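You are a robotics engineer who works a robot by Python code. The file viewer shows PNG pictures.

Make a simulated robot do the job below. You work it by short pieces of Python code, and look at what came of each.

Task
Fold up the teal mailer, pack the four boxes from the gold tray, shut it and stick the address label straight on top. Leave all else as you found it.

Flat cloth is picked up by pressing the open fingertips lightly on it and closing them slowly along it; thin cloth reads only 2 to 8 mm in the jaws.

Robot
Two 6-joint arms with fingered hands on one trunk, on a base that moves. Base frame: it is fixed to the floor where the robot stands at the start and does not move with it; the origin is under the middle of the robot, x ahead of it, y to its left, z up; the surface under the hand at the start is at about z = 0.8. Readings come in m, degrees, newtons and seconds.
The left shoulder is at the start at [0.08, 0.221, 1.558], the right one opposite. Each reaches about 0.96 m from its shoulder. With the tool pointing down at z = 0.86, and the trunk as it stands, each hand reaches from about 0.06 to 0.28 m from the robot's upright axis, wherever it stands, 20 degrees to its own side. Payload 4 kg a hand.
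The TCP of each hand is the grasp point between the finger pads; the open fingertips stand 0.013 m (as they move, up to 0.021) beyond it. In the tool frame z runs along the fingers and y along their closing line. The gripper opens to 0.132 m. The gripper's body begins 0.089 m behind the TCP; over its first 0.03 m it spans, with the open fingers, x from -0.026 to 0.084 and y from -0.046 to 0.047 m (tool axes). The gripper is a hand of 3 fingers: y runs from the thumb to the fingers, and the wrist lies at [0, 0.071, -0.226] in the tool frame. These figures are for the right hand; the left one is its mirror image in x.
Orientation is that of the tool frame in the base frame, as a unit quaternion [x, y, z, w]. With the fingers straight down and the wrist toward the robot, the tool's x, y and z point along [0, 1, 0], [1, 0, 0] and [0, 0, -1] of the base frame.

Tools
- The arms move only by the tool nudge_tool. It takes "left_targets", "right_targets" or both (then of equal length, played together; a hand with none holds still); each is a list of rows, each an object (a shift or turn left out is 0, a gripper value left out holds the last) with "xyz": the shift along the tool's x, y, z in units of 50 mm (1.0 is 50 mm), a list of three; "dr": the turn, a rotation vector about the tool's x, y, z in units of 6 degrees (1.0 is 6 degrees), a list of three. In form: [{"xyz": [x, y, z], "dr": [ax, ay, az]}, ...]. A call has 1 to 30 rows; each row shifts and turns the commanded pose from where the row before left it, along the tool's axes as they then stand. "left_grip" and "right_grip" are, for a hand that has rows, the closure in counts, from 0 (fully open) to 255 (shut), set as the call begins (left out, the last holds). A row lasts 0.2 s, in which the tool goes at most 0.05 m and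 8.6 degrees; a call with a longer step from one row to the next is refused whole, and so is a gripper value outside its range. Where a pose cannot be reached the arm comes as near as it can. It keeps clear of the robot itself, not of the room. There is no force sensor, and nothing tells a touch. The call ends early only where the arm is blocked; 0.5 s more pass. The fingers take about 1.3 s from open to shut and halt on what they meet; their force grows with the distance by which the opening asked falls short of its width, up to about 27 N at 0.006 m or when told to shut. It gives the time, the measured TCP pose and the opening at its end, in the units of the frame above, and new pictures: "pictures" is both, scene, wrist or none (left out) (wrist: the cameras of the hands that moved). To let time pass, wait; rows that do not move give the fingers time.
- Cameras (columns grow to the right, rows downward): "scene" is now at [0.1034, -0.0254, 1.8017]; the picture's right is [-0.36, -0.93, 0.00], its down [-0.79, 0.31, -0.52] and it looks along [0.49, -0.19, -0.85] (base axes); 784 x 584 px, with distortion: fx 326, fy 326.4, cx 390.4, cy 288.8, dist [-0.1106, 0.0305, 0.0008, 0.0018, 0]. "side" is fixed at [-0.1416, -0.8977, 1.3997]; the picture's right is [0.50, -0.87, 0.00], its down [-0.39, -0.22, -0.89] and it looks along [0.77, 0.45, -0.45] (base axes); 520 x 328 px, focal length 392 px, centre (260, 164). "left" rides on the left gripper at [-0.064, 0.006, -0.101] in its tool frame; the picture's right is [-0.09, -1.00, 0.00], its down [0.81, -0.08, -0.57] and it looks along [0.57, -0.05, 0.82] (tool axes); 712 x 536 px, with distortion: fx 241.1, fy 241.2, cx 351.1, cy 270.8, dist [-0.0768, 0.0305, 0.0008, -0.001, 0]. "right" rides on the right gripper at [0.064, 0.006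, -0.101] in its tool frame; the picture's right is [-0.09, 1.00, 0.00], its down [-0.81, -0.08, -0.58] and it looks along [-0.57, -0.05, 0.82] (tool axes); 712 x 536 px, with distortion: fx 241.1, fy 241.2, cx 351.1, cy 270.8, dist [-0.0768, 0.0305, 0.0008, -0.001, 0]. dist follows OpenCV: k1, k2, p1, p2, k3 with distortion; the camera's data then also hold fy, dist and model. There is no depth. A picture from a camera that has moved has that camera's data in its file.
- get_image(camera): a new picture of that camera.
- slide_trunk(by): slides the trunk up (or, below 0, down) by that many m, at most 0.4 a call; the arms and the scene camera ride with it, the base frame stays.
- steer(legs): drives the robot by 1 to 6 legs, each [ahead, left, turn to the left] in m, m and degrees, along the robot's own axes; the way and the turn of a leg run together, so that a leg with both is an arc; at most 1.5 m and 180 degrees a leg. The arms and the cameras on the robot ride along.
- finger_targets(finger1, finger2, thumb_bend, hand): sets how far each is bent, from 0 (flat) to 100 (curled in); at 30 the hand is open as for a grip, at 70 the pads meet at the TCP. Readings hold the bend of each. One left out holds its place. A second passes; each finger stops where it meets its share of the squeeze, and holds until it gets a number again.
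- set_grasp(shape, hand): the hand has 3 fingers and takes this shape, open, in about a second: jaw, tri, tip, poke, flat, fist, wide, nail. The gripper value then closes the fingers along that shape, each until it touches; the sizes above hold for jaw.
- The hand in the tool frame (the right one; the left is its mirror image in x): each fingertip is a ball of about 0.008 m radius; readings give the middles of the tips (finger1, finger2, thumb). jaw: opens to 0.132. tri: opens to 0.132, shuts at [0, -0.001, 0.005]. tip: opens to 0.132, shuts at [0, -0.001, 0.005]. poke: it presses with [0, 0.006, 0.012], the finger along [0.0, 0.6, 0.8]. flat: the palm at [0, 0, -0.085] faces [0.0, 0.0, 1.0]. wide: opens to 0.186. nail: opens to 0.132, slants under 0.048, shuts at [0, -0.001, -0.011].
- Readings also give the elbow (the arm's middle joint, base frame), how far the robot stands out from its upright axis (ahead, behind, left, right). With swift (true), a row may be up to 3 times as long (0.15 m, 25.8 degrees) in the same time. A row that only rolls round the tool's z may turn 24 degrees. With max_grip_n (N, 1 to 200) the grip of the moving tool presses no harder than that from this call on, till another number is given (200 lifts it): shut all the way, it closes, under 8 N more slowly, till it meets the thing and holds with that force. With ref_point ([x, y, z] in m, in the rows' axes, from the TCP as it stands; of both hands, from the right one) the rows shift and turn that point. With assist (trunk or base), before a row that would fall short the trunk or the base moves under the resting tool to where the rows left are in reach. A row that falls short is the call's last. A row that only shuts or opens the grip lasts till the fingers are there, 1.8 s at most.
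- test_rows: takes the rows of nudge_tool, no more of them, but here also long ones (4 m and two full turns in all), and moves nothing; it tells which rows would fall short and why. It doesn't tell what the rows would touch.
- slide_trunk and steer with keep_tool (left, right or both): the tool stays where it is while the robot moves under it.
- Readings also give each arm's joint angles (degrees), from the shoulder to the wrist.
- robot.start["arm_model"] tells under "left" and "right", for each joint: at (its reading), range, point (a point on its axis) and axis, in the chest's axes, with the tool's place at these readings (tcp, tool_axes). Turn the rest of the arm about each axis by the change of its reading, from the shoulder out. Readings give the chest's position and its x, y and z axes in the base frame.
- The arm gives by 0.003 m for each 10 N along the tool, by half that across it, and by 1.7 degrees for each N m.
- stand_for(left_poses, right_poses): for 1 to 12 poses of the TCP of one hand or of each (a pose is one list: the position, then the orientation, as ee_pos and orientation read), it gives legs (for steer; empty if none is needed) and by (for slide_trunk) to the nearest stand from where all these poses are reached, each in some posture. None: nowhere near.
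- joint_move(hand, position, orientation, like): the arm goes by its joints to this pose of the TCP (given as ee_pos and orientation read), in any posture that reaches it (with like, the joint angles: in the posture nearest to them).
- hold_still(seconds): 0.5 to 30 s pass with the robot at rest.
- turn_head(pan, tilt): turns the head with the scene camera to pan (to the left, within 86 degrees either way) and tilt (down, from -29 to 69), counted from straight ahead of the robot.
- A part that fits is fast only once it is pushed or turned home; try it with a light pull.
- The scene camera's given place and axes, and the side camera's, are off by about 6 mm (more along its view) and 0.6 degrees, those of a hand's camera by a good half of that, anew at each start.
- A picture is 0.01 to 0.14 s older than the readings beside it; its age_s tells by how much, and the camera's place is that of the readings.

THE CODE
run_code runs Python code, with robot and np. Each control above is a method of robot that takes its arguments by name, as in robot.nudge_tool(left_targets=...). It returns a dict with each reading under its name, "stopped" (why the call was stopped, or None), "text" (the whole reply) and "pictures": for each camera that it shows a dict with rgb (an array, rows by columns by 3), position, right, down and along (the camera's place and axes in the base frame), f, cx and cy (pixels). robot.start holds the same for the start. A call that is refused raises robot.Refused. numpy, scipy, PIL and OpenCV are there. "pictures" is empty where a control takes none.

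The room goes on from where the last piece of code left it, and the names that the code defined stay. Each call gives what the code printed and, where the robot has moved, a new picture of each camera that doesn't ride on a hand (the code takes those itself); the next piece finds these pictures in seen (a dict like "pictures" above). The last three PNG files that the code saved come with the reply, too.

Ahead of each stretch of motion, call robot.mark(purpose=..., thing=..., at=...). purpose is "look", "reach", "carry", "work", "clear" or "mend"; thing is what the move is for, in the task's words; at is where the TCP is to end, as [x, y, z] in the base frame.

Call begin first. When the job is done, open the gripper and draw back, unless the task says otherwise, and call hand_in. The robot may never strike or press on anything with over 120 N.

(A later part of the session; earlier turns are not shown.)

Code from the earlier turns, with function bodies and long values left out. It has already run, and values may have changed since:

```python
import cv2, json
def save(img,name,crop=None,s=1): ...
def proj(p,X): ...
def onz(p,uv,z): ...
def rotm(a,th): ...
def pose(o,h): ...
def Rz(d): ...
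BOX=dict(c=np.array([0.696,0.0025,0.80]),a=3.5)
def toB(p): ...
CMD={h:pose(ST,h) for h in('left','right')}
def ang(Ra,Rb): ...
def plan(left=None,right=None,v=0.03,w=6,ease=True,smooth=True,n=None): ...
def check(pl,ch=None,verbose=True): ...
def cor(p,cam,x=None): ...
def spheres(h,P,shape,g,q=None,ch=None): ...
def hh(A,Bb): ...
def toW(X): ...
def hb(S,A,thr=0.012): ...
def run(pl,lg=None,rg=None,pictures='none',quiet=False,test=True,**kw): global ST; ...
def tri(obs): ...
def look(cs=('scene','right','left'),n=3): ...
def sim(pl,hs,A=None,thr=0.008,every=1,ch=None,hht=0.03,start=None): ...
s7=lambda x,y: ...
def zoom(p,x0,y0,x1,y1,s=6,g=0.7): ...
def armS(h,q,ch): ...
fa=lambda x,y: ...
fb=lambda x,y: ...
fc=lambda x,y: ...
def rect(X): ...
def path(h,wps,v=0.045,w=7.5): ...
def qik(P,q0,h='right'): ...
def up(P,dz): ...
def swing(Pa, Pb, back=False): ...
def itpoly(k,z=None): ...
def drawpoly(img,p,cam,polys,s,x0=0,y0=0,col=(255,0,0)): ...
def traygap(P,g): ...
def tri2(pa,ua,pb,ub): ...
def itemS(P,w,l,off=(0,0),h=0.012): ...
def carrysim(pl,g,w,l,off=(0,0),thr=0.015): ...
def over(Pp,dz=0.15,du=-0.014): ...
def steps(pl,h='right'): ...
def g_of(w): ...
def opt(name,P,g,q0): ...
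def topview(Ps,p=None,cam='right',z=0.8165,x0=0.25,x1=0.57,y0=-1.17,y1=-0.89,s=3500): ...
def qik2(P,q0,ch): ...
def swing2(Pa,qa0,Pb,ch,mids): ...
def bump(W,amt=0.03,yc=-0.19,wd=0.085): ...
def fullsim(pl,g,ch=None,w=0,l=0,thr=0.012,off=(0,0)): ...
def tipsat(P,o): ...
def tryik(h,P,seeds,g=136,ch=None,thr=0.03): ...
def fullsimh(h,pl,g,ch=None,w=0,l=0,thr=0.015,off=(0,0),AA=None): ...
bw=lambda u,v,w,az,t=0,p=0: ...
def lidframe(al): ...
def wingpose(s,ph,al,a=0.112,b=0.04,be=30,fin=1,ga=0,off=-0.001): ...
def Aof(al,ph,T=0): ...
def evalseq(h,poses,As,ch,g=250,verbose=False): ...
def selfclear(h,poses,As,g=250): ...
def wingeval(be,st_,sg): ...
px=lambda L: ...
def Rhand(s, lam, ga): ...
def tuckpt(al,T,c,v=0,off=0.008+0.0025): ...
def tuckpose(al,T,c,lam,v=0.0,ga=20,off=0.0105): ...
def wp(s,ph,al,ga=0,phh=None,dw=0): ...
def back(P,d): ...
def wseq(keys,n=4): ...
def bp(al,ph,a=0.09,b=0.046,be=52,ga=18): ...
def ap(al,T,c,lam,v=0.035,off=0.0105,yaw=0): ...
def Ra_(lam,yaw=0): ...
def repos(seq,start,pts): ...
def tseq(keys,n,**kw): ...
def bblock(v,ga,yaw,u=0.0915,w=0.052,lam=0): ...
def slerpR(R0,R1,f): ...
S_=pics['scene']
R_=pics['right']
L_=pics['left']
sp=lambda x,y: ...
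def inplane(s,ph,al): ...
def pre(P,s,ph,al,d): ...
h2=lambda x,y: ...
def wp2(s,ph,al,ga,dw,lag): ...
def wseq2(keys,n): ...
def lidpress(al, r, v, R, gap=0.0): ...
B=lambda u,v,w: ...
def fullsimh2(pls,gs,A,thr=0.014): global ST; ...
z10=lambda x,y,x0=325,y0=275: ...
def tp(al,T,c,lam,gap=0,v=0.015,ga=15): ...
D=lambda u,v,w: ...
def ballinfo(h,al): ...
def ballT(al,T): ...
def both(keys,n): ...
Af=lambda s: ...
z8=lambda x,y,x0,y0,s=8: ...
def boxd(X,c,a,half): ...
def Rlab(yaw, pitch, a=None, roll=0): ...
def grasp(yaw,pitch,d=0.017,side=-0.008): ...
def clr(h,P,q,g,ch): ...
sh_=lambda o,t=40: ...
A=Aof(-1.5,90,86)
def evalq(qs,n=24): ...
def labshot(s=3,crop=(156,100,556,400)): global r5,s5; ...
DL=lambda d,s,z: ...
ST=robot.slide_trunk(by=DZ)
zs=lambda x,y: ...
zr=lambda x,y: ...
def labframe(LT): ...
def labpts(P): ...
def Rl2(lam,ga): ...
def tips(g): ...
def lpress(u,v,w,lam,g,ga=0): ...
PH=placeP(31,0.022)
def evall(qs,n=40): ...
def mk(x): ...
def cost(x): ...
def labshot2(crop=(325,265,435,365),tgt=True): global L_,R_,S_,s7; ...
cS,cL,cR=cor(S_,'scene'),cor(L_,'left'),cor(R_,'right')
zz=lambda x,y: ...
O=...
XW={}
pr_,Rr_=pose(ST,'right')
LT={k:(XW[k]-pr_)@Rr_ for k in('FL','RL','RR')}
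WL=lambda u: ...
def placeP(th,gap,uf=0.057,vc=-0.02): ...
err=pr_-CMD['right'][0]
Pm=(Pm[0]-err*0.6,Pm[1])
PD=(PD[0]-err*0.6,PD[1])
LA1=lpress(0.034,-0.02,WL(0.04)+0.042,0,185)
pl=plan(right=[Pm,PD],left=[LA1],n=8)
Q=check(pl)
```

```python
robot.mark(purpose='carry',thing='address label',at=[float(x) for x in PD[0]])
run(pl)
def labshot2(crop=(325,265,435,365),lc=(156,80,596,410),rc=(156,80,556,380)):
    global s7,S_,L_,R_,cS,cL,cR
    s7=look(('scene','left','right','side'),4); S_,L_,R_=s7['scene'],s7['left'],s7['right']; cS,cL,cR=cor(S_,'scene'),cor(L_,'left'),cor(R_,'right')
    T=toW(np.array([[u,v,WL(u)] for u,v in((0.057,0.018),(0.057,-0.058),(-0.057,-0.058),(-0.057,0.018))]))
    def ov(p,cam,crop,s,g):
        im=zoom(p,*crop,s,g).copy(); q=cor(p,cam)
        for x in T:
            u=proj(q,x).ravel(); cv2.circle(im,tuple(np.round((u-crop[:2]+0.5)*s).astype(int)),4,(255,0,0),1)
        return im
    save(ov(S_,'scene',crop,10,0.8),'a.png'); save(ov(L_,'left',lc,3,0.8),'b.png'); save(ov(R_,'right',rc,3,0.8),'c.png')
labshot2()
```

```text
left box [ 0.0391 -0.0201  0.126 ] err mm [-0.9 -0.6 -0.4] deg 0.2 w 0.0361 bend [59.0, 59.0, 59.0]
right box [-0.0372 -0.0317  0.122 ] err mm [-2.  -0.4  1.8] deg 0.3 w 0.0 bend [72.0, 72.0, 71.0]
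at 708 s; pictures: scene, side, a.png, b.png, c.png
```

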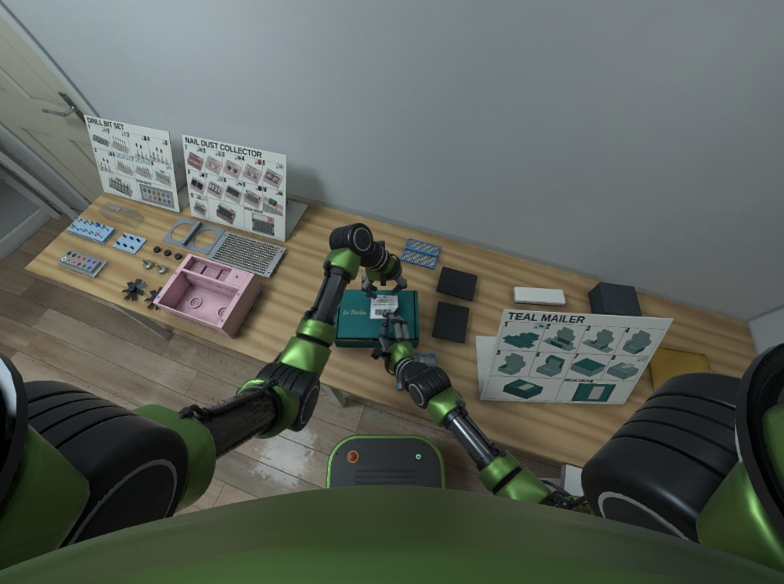

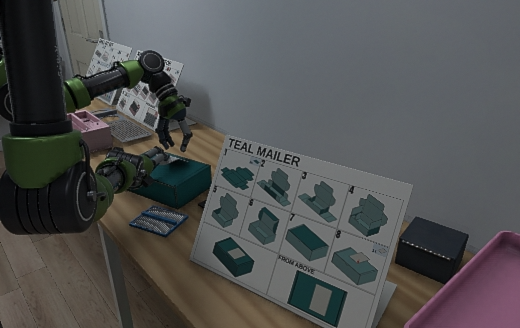

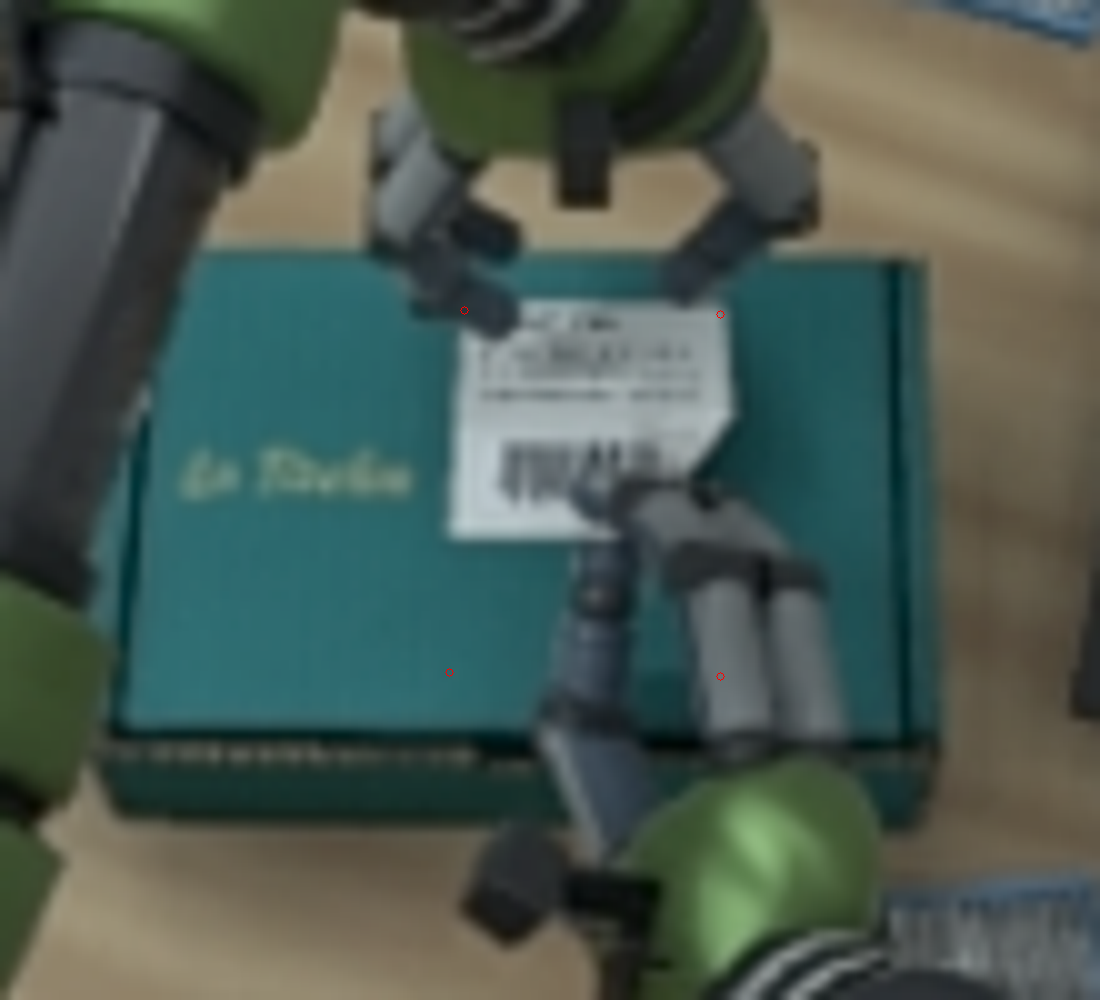

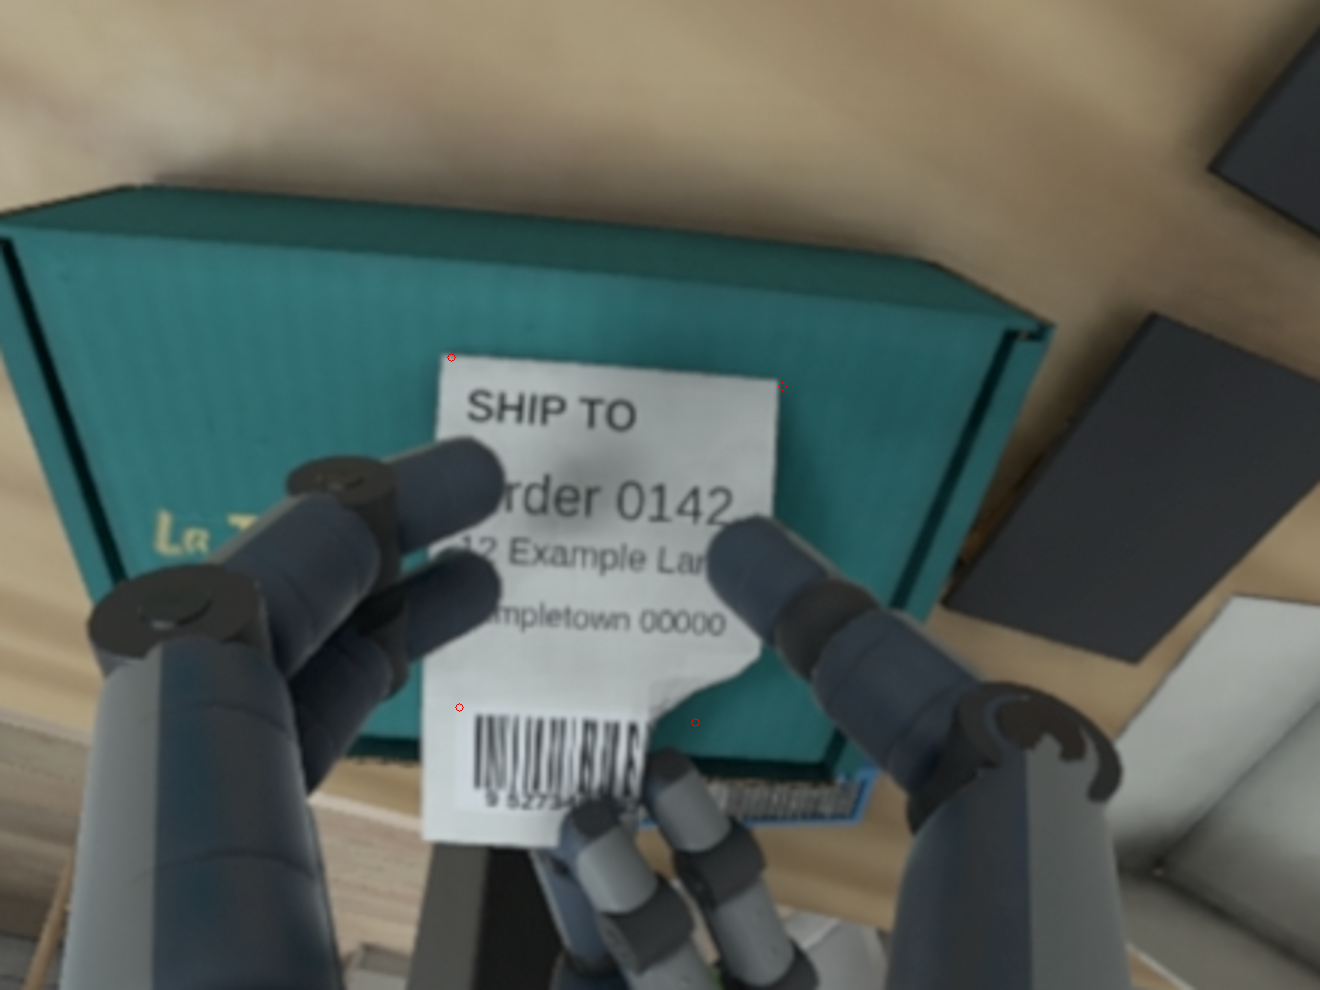

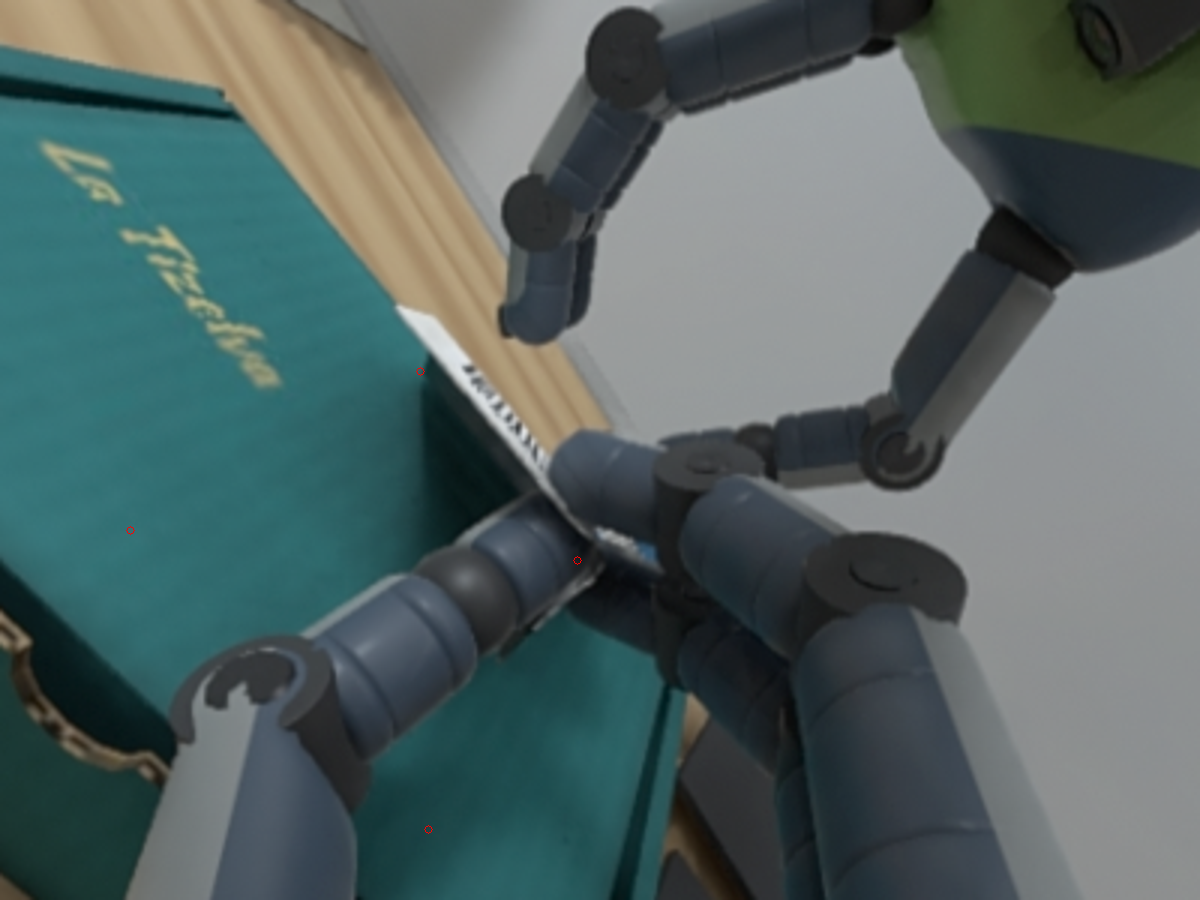

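```python
zl=lambda x,y:z8(x,y,156,80,3)
O={'RL':[(cL,zl(441,355)),(cR,zl(431,356))],'RR':[(cS,zz(724,303)),(cL,zl(780,380))],'FL':[(cS,zz(448,538)),(cL,zl(423,839)),(cR,zl(397,305))],'kink':[(cS,zz(736,410)),(cL,zl(761,657))],
'lidRL':[(cL,zl(12,240)),(cR,zl(240,118))],'lidRR':[(cS,zz(885,261)),(cL,zl(1003,331))]}
for k,o in O.items():
    XW[k],e=tri(o); print(k,toB(XW[k]).round(4),np.round(e,1))
for w in(0.072,0.075):
    P_=toB(onz(cL,[zl(441,355),zl(780,380),zl(12,236),zl(1003,322)],BOX['c'][2]+w)); print(w,P_.round(4).tolist(),np.degrees(np.arctan2(P_[1,0]-P_[0,0],P_[0,1]-P_[1,1])).round(2),np.degrees(np.arctan2(P_[3,0]-P_[2,0],P_[2,1]-P_[3,1])).round(2))
```

```text
RL [0.0588 0.0192 0.077 ] [0.2 0.1]
RR [ 0.0592 -0.0581  0.0734] [0.4 1.9]
FL [-0.0424  0.0164  0.1273] [0.2 2.1 3.1]
kink [ 0.0059 -0.0596  0.1079] [0.7 3. ]
lidRL [0.0751 0.111  0.0708] [1.3 0.9]
lidRR [ 0.0753 -0.1068  0.0712] [0.4 1.9]
0.072 [[0.0571, 0.0202, 0.072], [0.0584, -0.0573, 0.072], [0.076, 0.1107, 0.072], [0.0769, -0.1043, 0.072]] 0.93 0.23
0.075 [[0.0582, 0.0196, 0.075], [0.0594, -0.0564, 0.075], [0.0767, 0.1084, 0.075], [0.0775, -0.1025, 0.075]] 0.93 0.23
at 708 s; pictures: none, as the robot has not moved
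```

```python
P0=CMD['right']; pin=P0[0]+P0[1]@np.array([0,0,0.004])
def rmove(f):
    R=Rz(-0.8*f)@Rz(BOX['a'])@rotm((0,1,0),np.radians(11*f))@Rz(-BOX['a'])@P0[1]
    return (pin+D(0.0055,0.0014,-0.0085)*f-R@np.array([0,0,0.004]),R)
hs=[0.032,0.021,0.014,0.009,0.005,0.002,-0.0005,-0.0025,-0.003]; fs=[0,0.1,0.3,0.52,0.72,0.88,1,1,1]
Lq=[lpress(0.034+0.003*min(1,(i+1)/2),-0.019,WL(0.04)+h,0,185,1.0) for i,h in enumerate(hs)]; Rq=[rmove(f) for f in fs]
pl={'left':Lq,'right':Rq}; print(toB(tips(185)@Lq[-1][1].T+Lq[-1][0]).round(4).tolist())
Q=check(pl); Sl=spheres('left',Lq[-1],'jaw',185,Q['left'][-1]); Sr=spheres('right',Rq[-1],'jaw',(72,72),Q['right'][-1]); print(hh(Sl,Sr),sh_(hb(Sr,A,0.025)))
robot.mark(purpose='work',thing='address label',at=[float(x) for x in Lq[-1][0]])
run(pl); labshot2(); print(ST['left_fingertips'],ST['right_fingertips'])
```

```text
[[0.031, 0.0076, 0.0764], [0.055, 0.0076, 0.0764], [0.043, -0.0456, 0.0783]]
left rows 9 min margin 29 max err 0.0001 max joint step 4 end q [-16.  18.   0.  74.  40. -81. 103.]
right rows 9 min margin 46 max err 0.0001 max joint step 3 end q [-31. -19.   0. 101.  18. -38.  32.]
(0.0522, 'th1', 'f22') {F: (12, th0), L: (18, th1), T: (18, th1)}
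left box [ 0.042  -0.0192  0.0865] err mm [-1.  -0.7  4.6] deg 0.3 w 0.0369 bend [59.0, 59.0, 59.0]
right box [-0.028  -0.0294  0.1139] err mm [1.6 0.5 1.5] deg 0.2 w 0.0 bend [72.0, 72.0, 70.0]
[[-0.0127, 0.0257, 0.0054], [0.0119, 0.0254, 0.0049], [0.0005, -0.0269, 0.0027]] [[0.012, 0.0046, 0.0051], [-0.0121, 0.0026, 0.0046], [0.0002, -0.0069, 0.0028]]
at 710 s; pictures: scene, side, a.png, b.png, c.png
```

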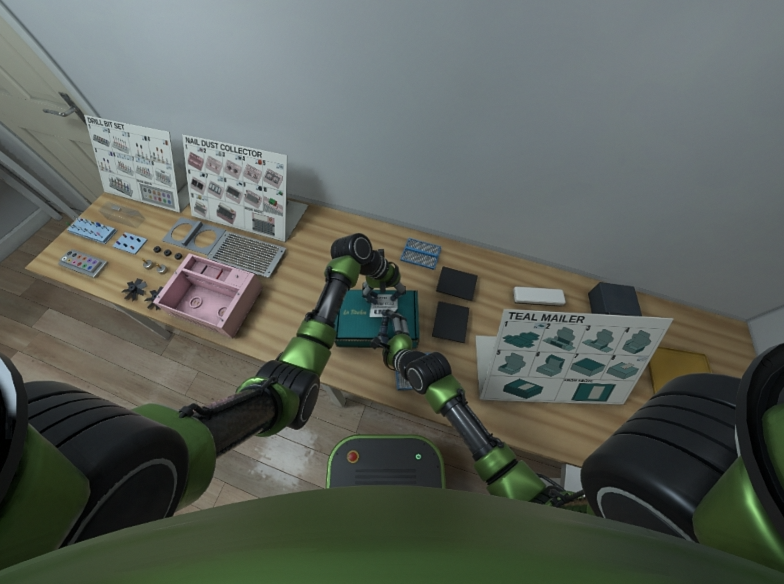

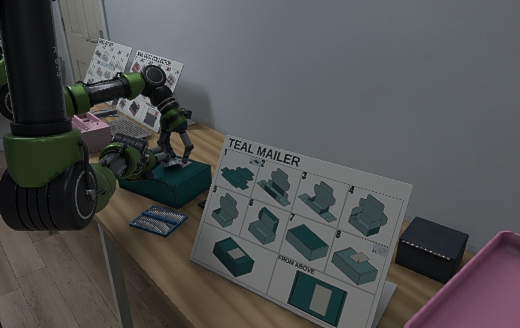

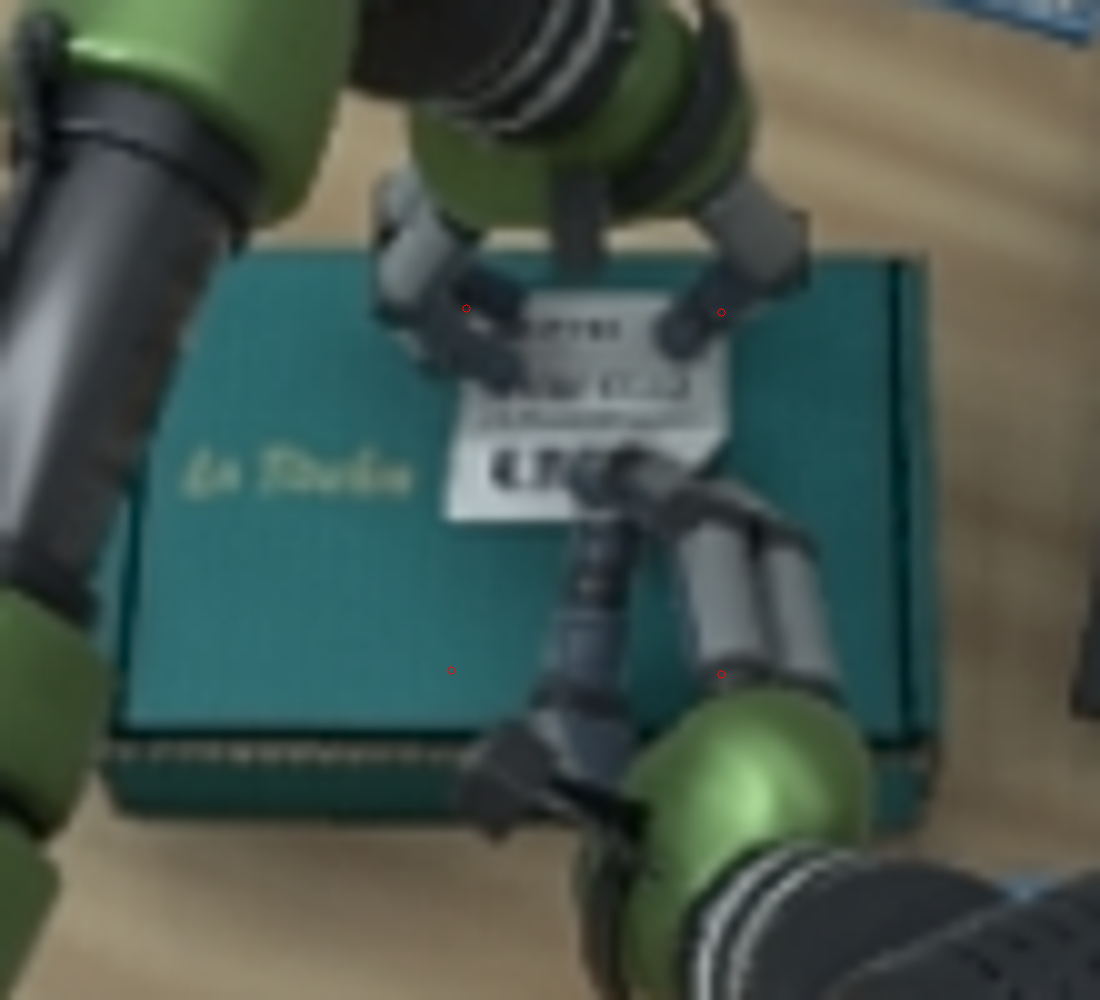

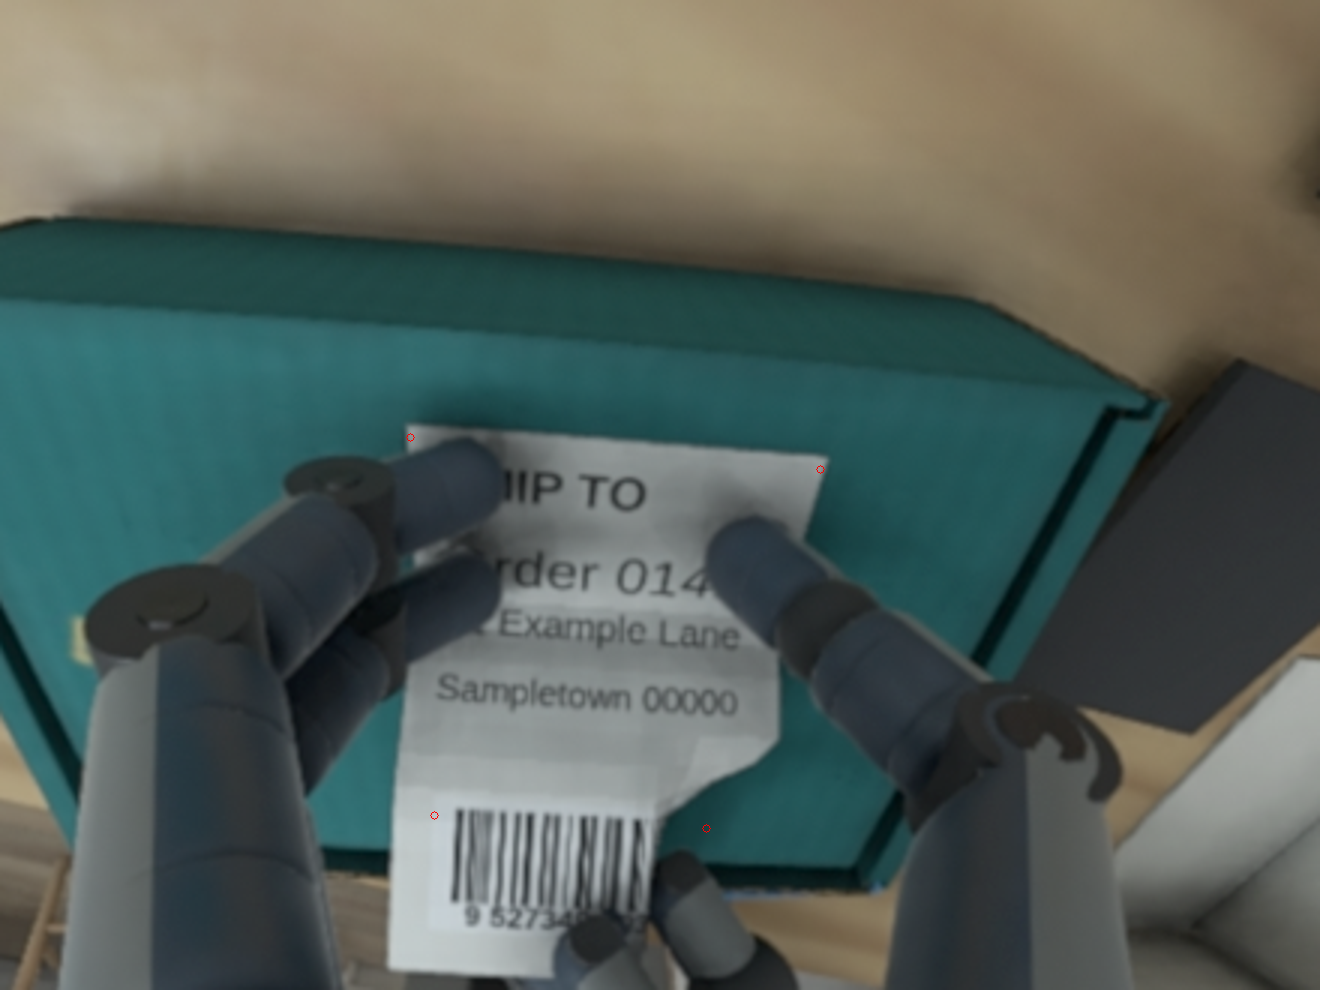

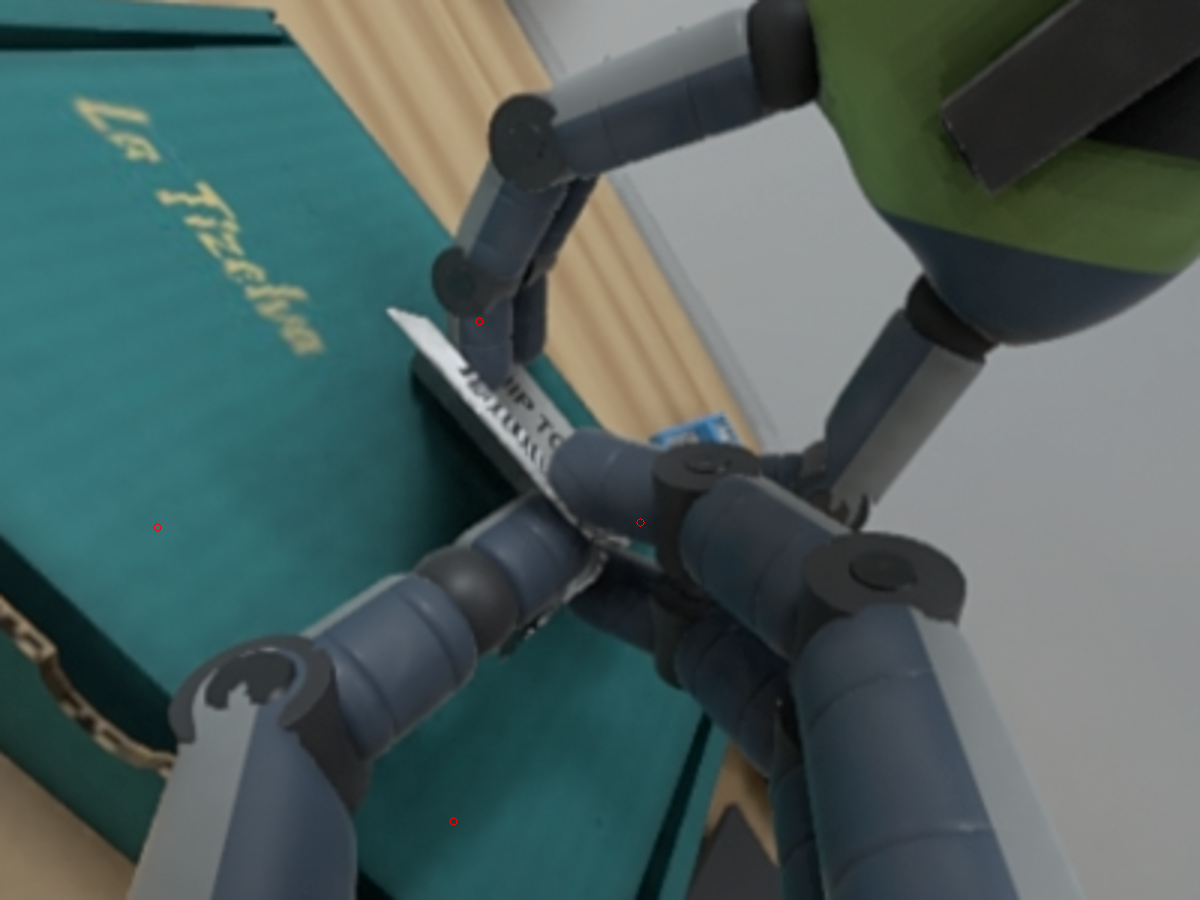

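```python
P_=toB(onz(cL,[zl(406,423),zl(828,458),zl(100,306),zl(1000,383)],BOX['c'][2]+0.0735)); print(P_.round(4).tolist(),np.degrees(np.arctan2(P_[1,0]-P_[0,0],P_[0,1]-P_[1,1])).round(2),np.degrees(np.arctan2(P_[3,0]-P_[2,0],P_[2,1]-P_[3,1])).round(2))
P0=CMD['right']
dl=[(0,0,0.001),(0,0,0.002),(-0.004,0,0.004),(-0.012,-0.001,0.007),(-0.022,-0.002,0.010),(-0.032,-0.003,0.014),(-0.040,-0.004,0.018)]
pl={'right':[(P0[0]+D(*d),P0[1]) for d in dl]}
sim(pl,{'left':('jaw',185,185),'right':('jaw',240,208)},A,thr=0.015)
robot.mark(purpose='clear',thing='address label',at=[float(x) for x in pl['right'][-1][0]])
run(pl,rg=208); labshot2()
```

```text
[[0.0603, 0.0181, 0.0735], [0.06, -0.0583, 0.0735], [0.0773, 0.0673, 0.0735], [0.0771, -0.085, 0.0735]] -0.22 -0.06
right rows 7 min margin 39 max err 0.0002 max joint step 2 end q [-36. -25.   0. 108.  12. -38.  39.]
0  R{F: (8, th1), L: (11, th1), T: (11, th1)}
1  R{F: (9, th1), L: (12, th1), T: (12, th1)}
2  R{F: (11, th1), L: (14, th1), T: (14, th1)}
3  R{F: (14, th1)}
right box [-0.0721 -0.0346  0.1315] err mm [-2.5 -0.8  1.1] deg 0.2 w 0.0265 bend [63.0, 63.0, 62.0]
at 712 s; pictures: scene, side, a.png, b.png, c.png
```

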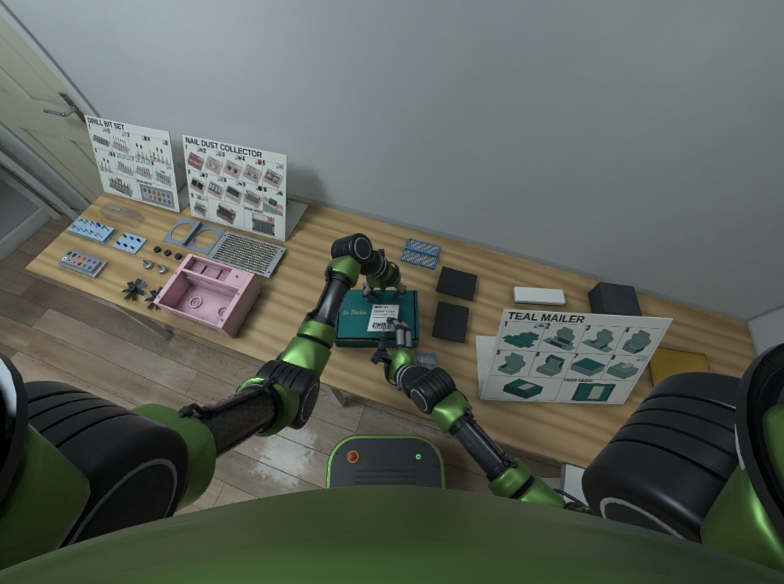

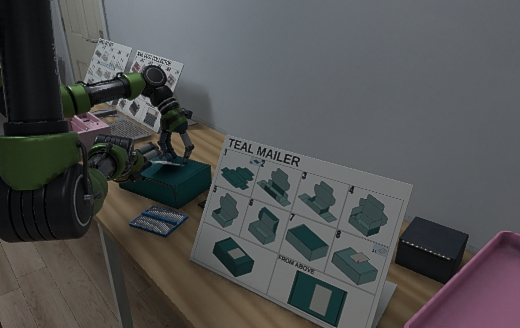

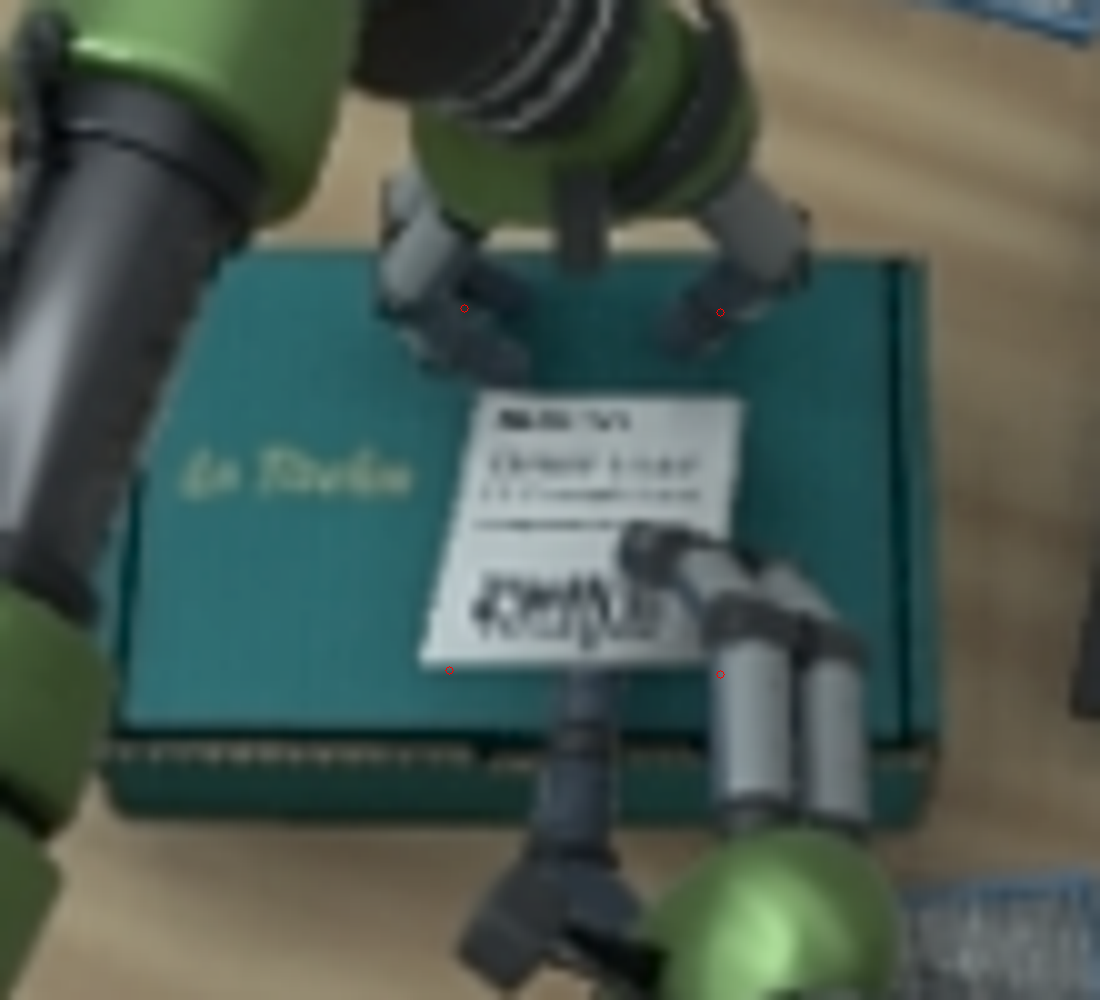

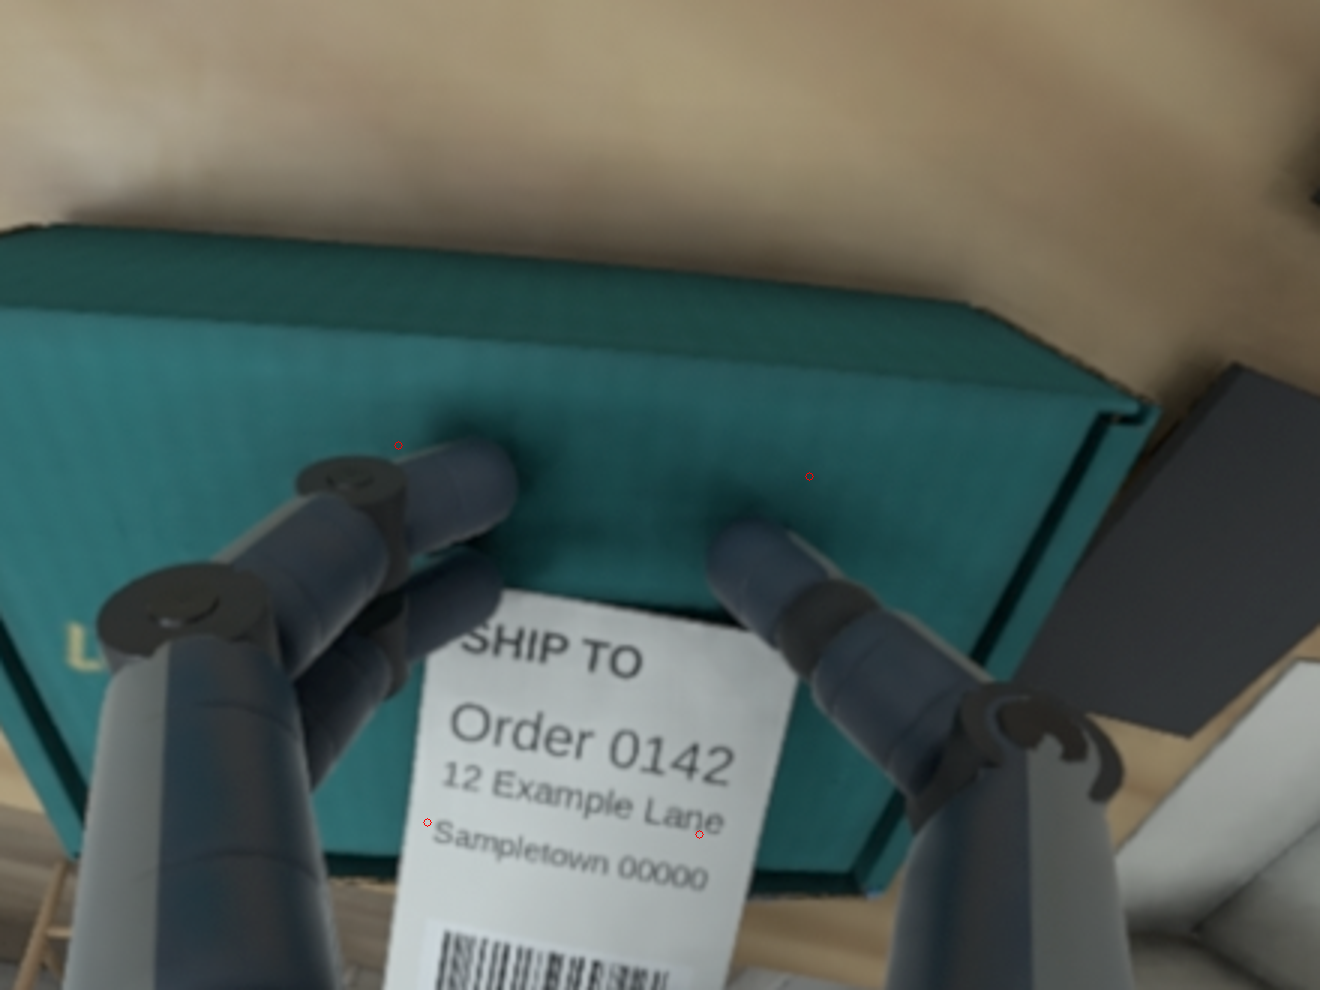

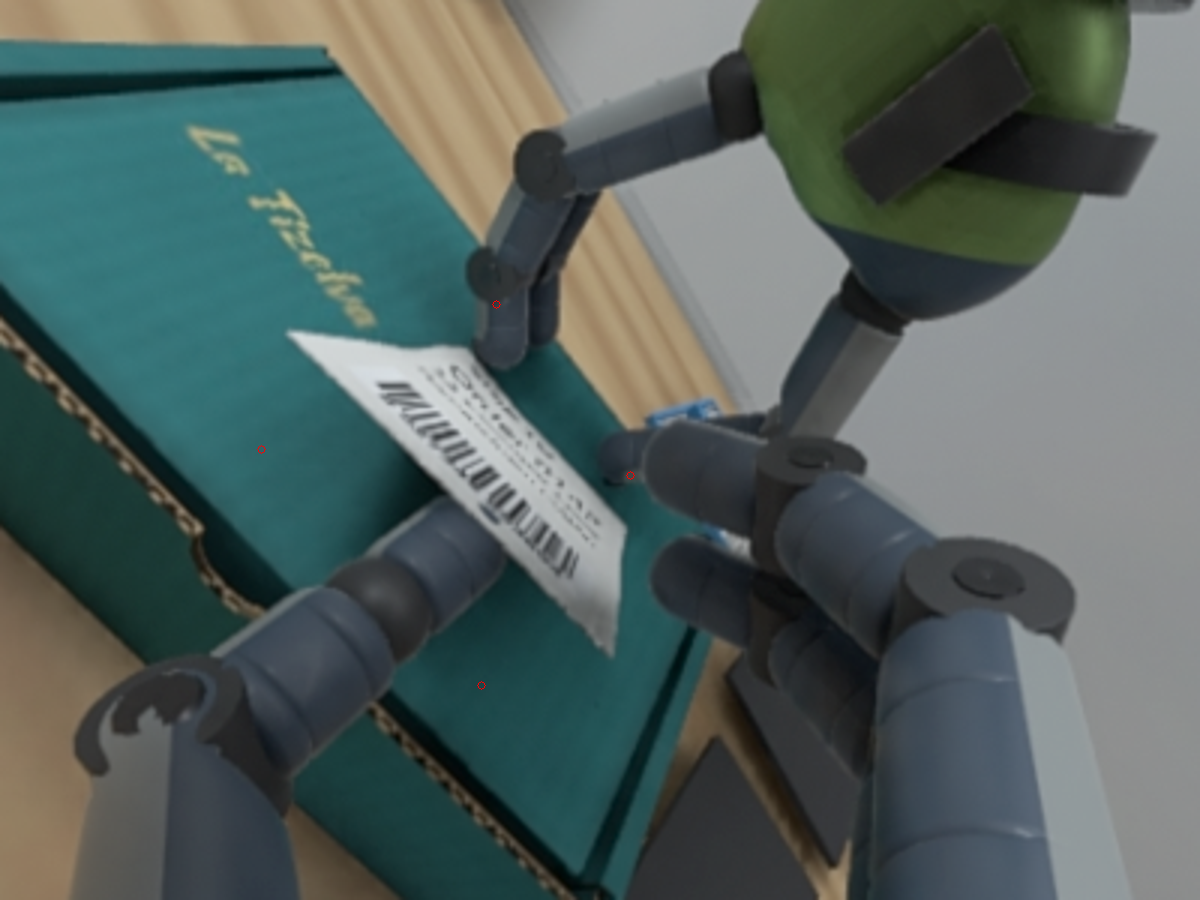

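```python
s8=look(('right','side','left'),8)
save(zoom(s8['right'],245,180,385,310,10,0.8),'a.png'); save(zoom(s8['side'],115,130,215,210,12,0.7),'b.png'); save(zoom(s8['left'],230,230,480,480,5,0.8),'c.png')
print(ST['right_fingertips'],ST['left_fingertips'],ST['left_ee_pos'],CMD['left'][0])
```

```text
[[0.0124, 0.0208, 0.0059], [-0.0119, 0.0199, 0.0046], [-0.0003, -0.0222, 0.004]] [[-0.0118, 0.0243, 0.0049], [0.0119, 0.0254, 0.0049], [-0.0001, -0.0287, 0.0039]] [0.6698, -0.1418, 0.8896] [ 0.66980931 -0.13938678  0.88560107]
at 712 s; pictures: a.png, b.png, c.png
```

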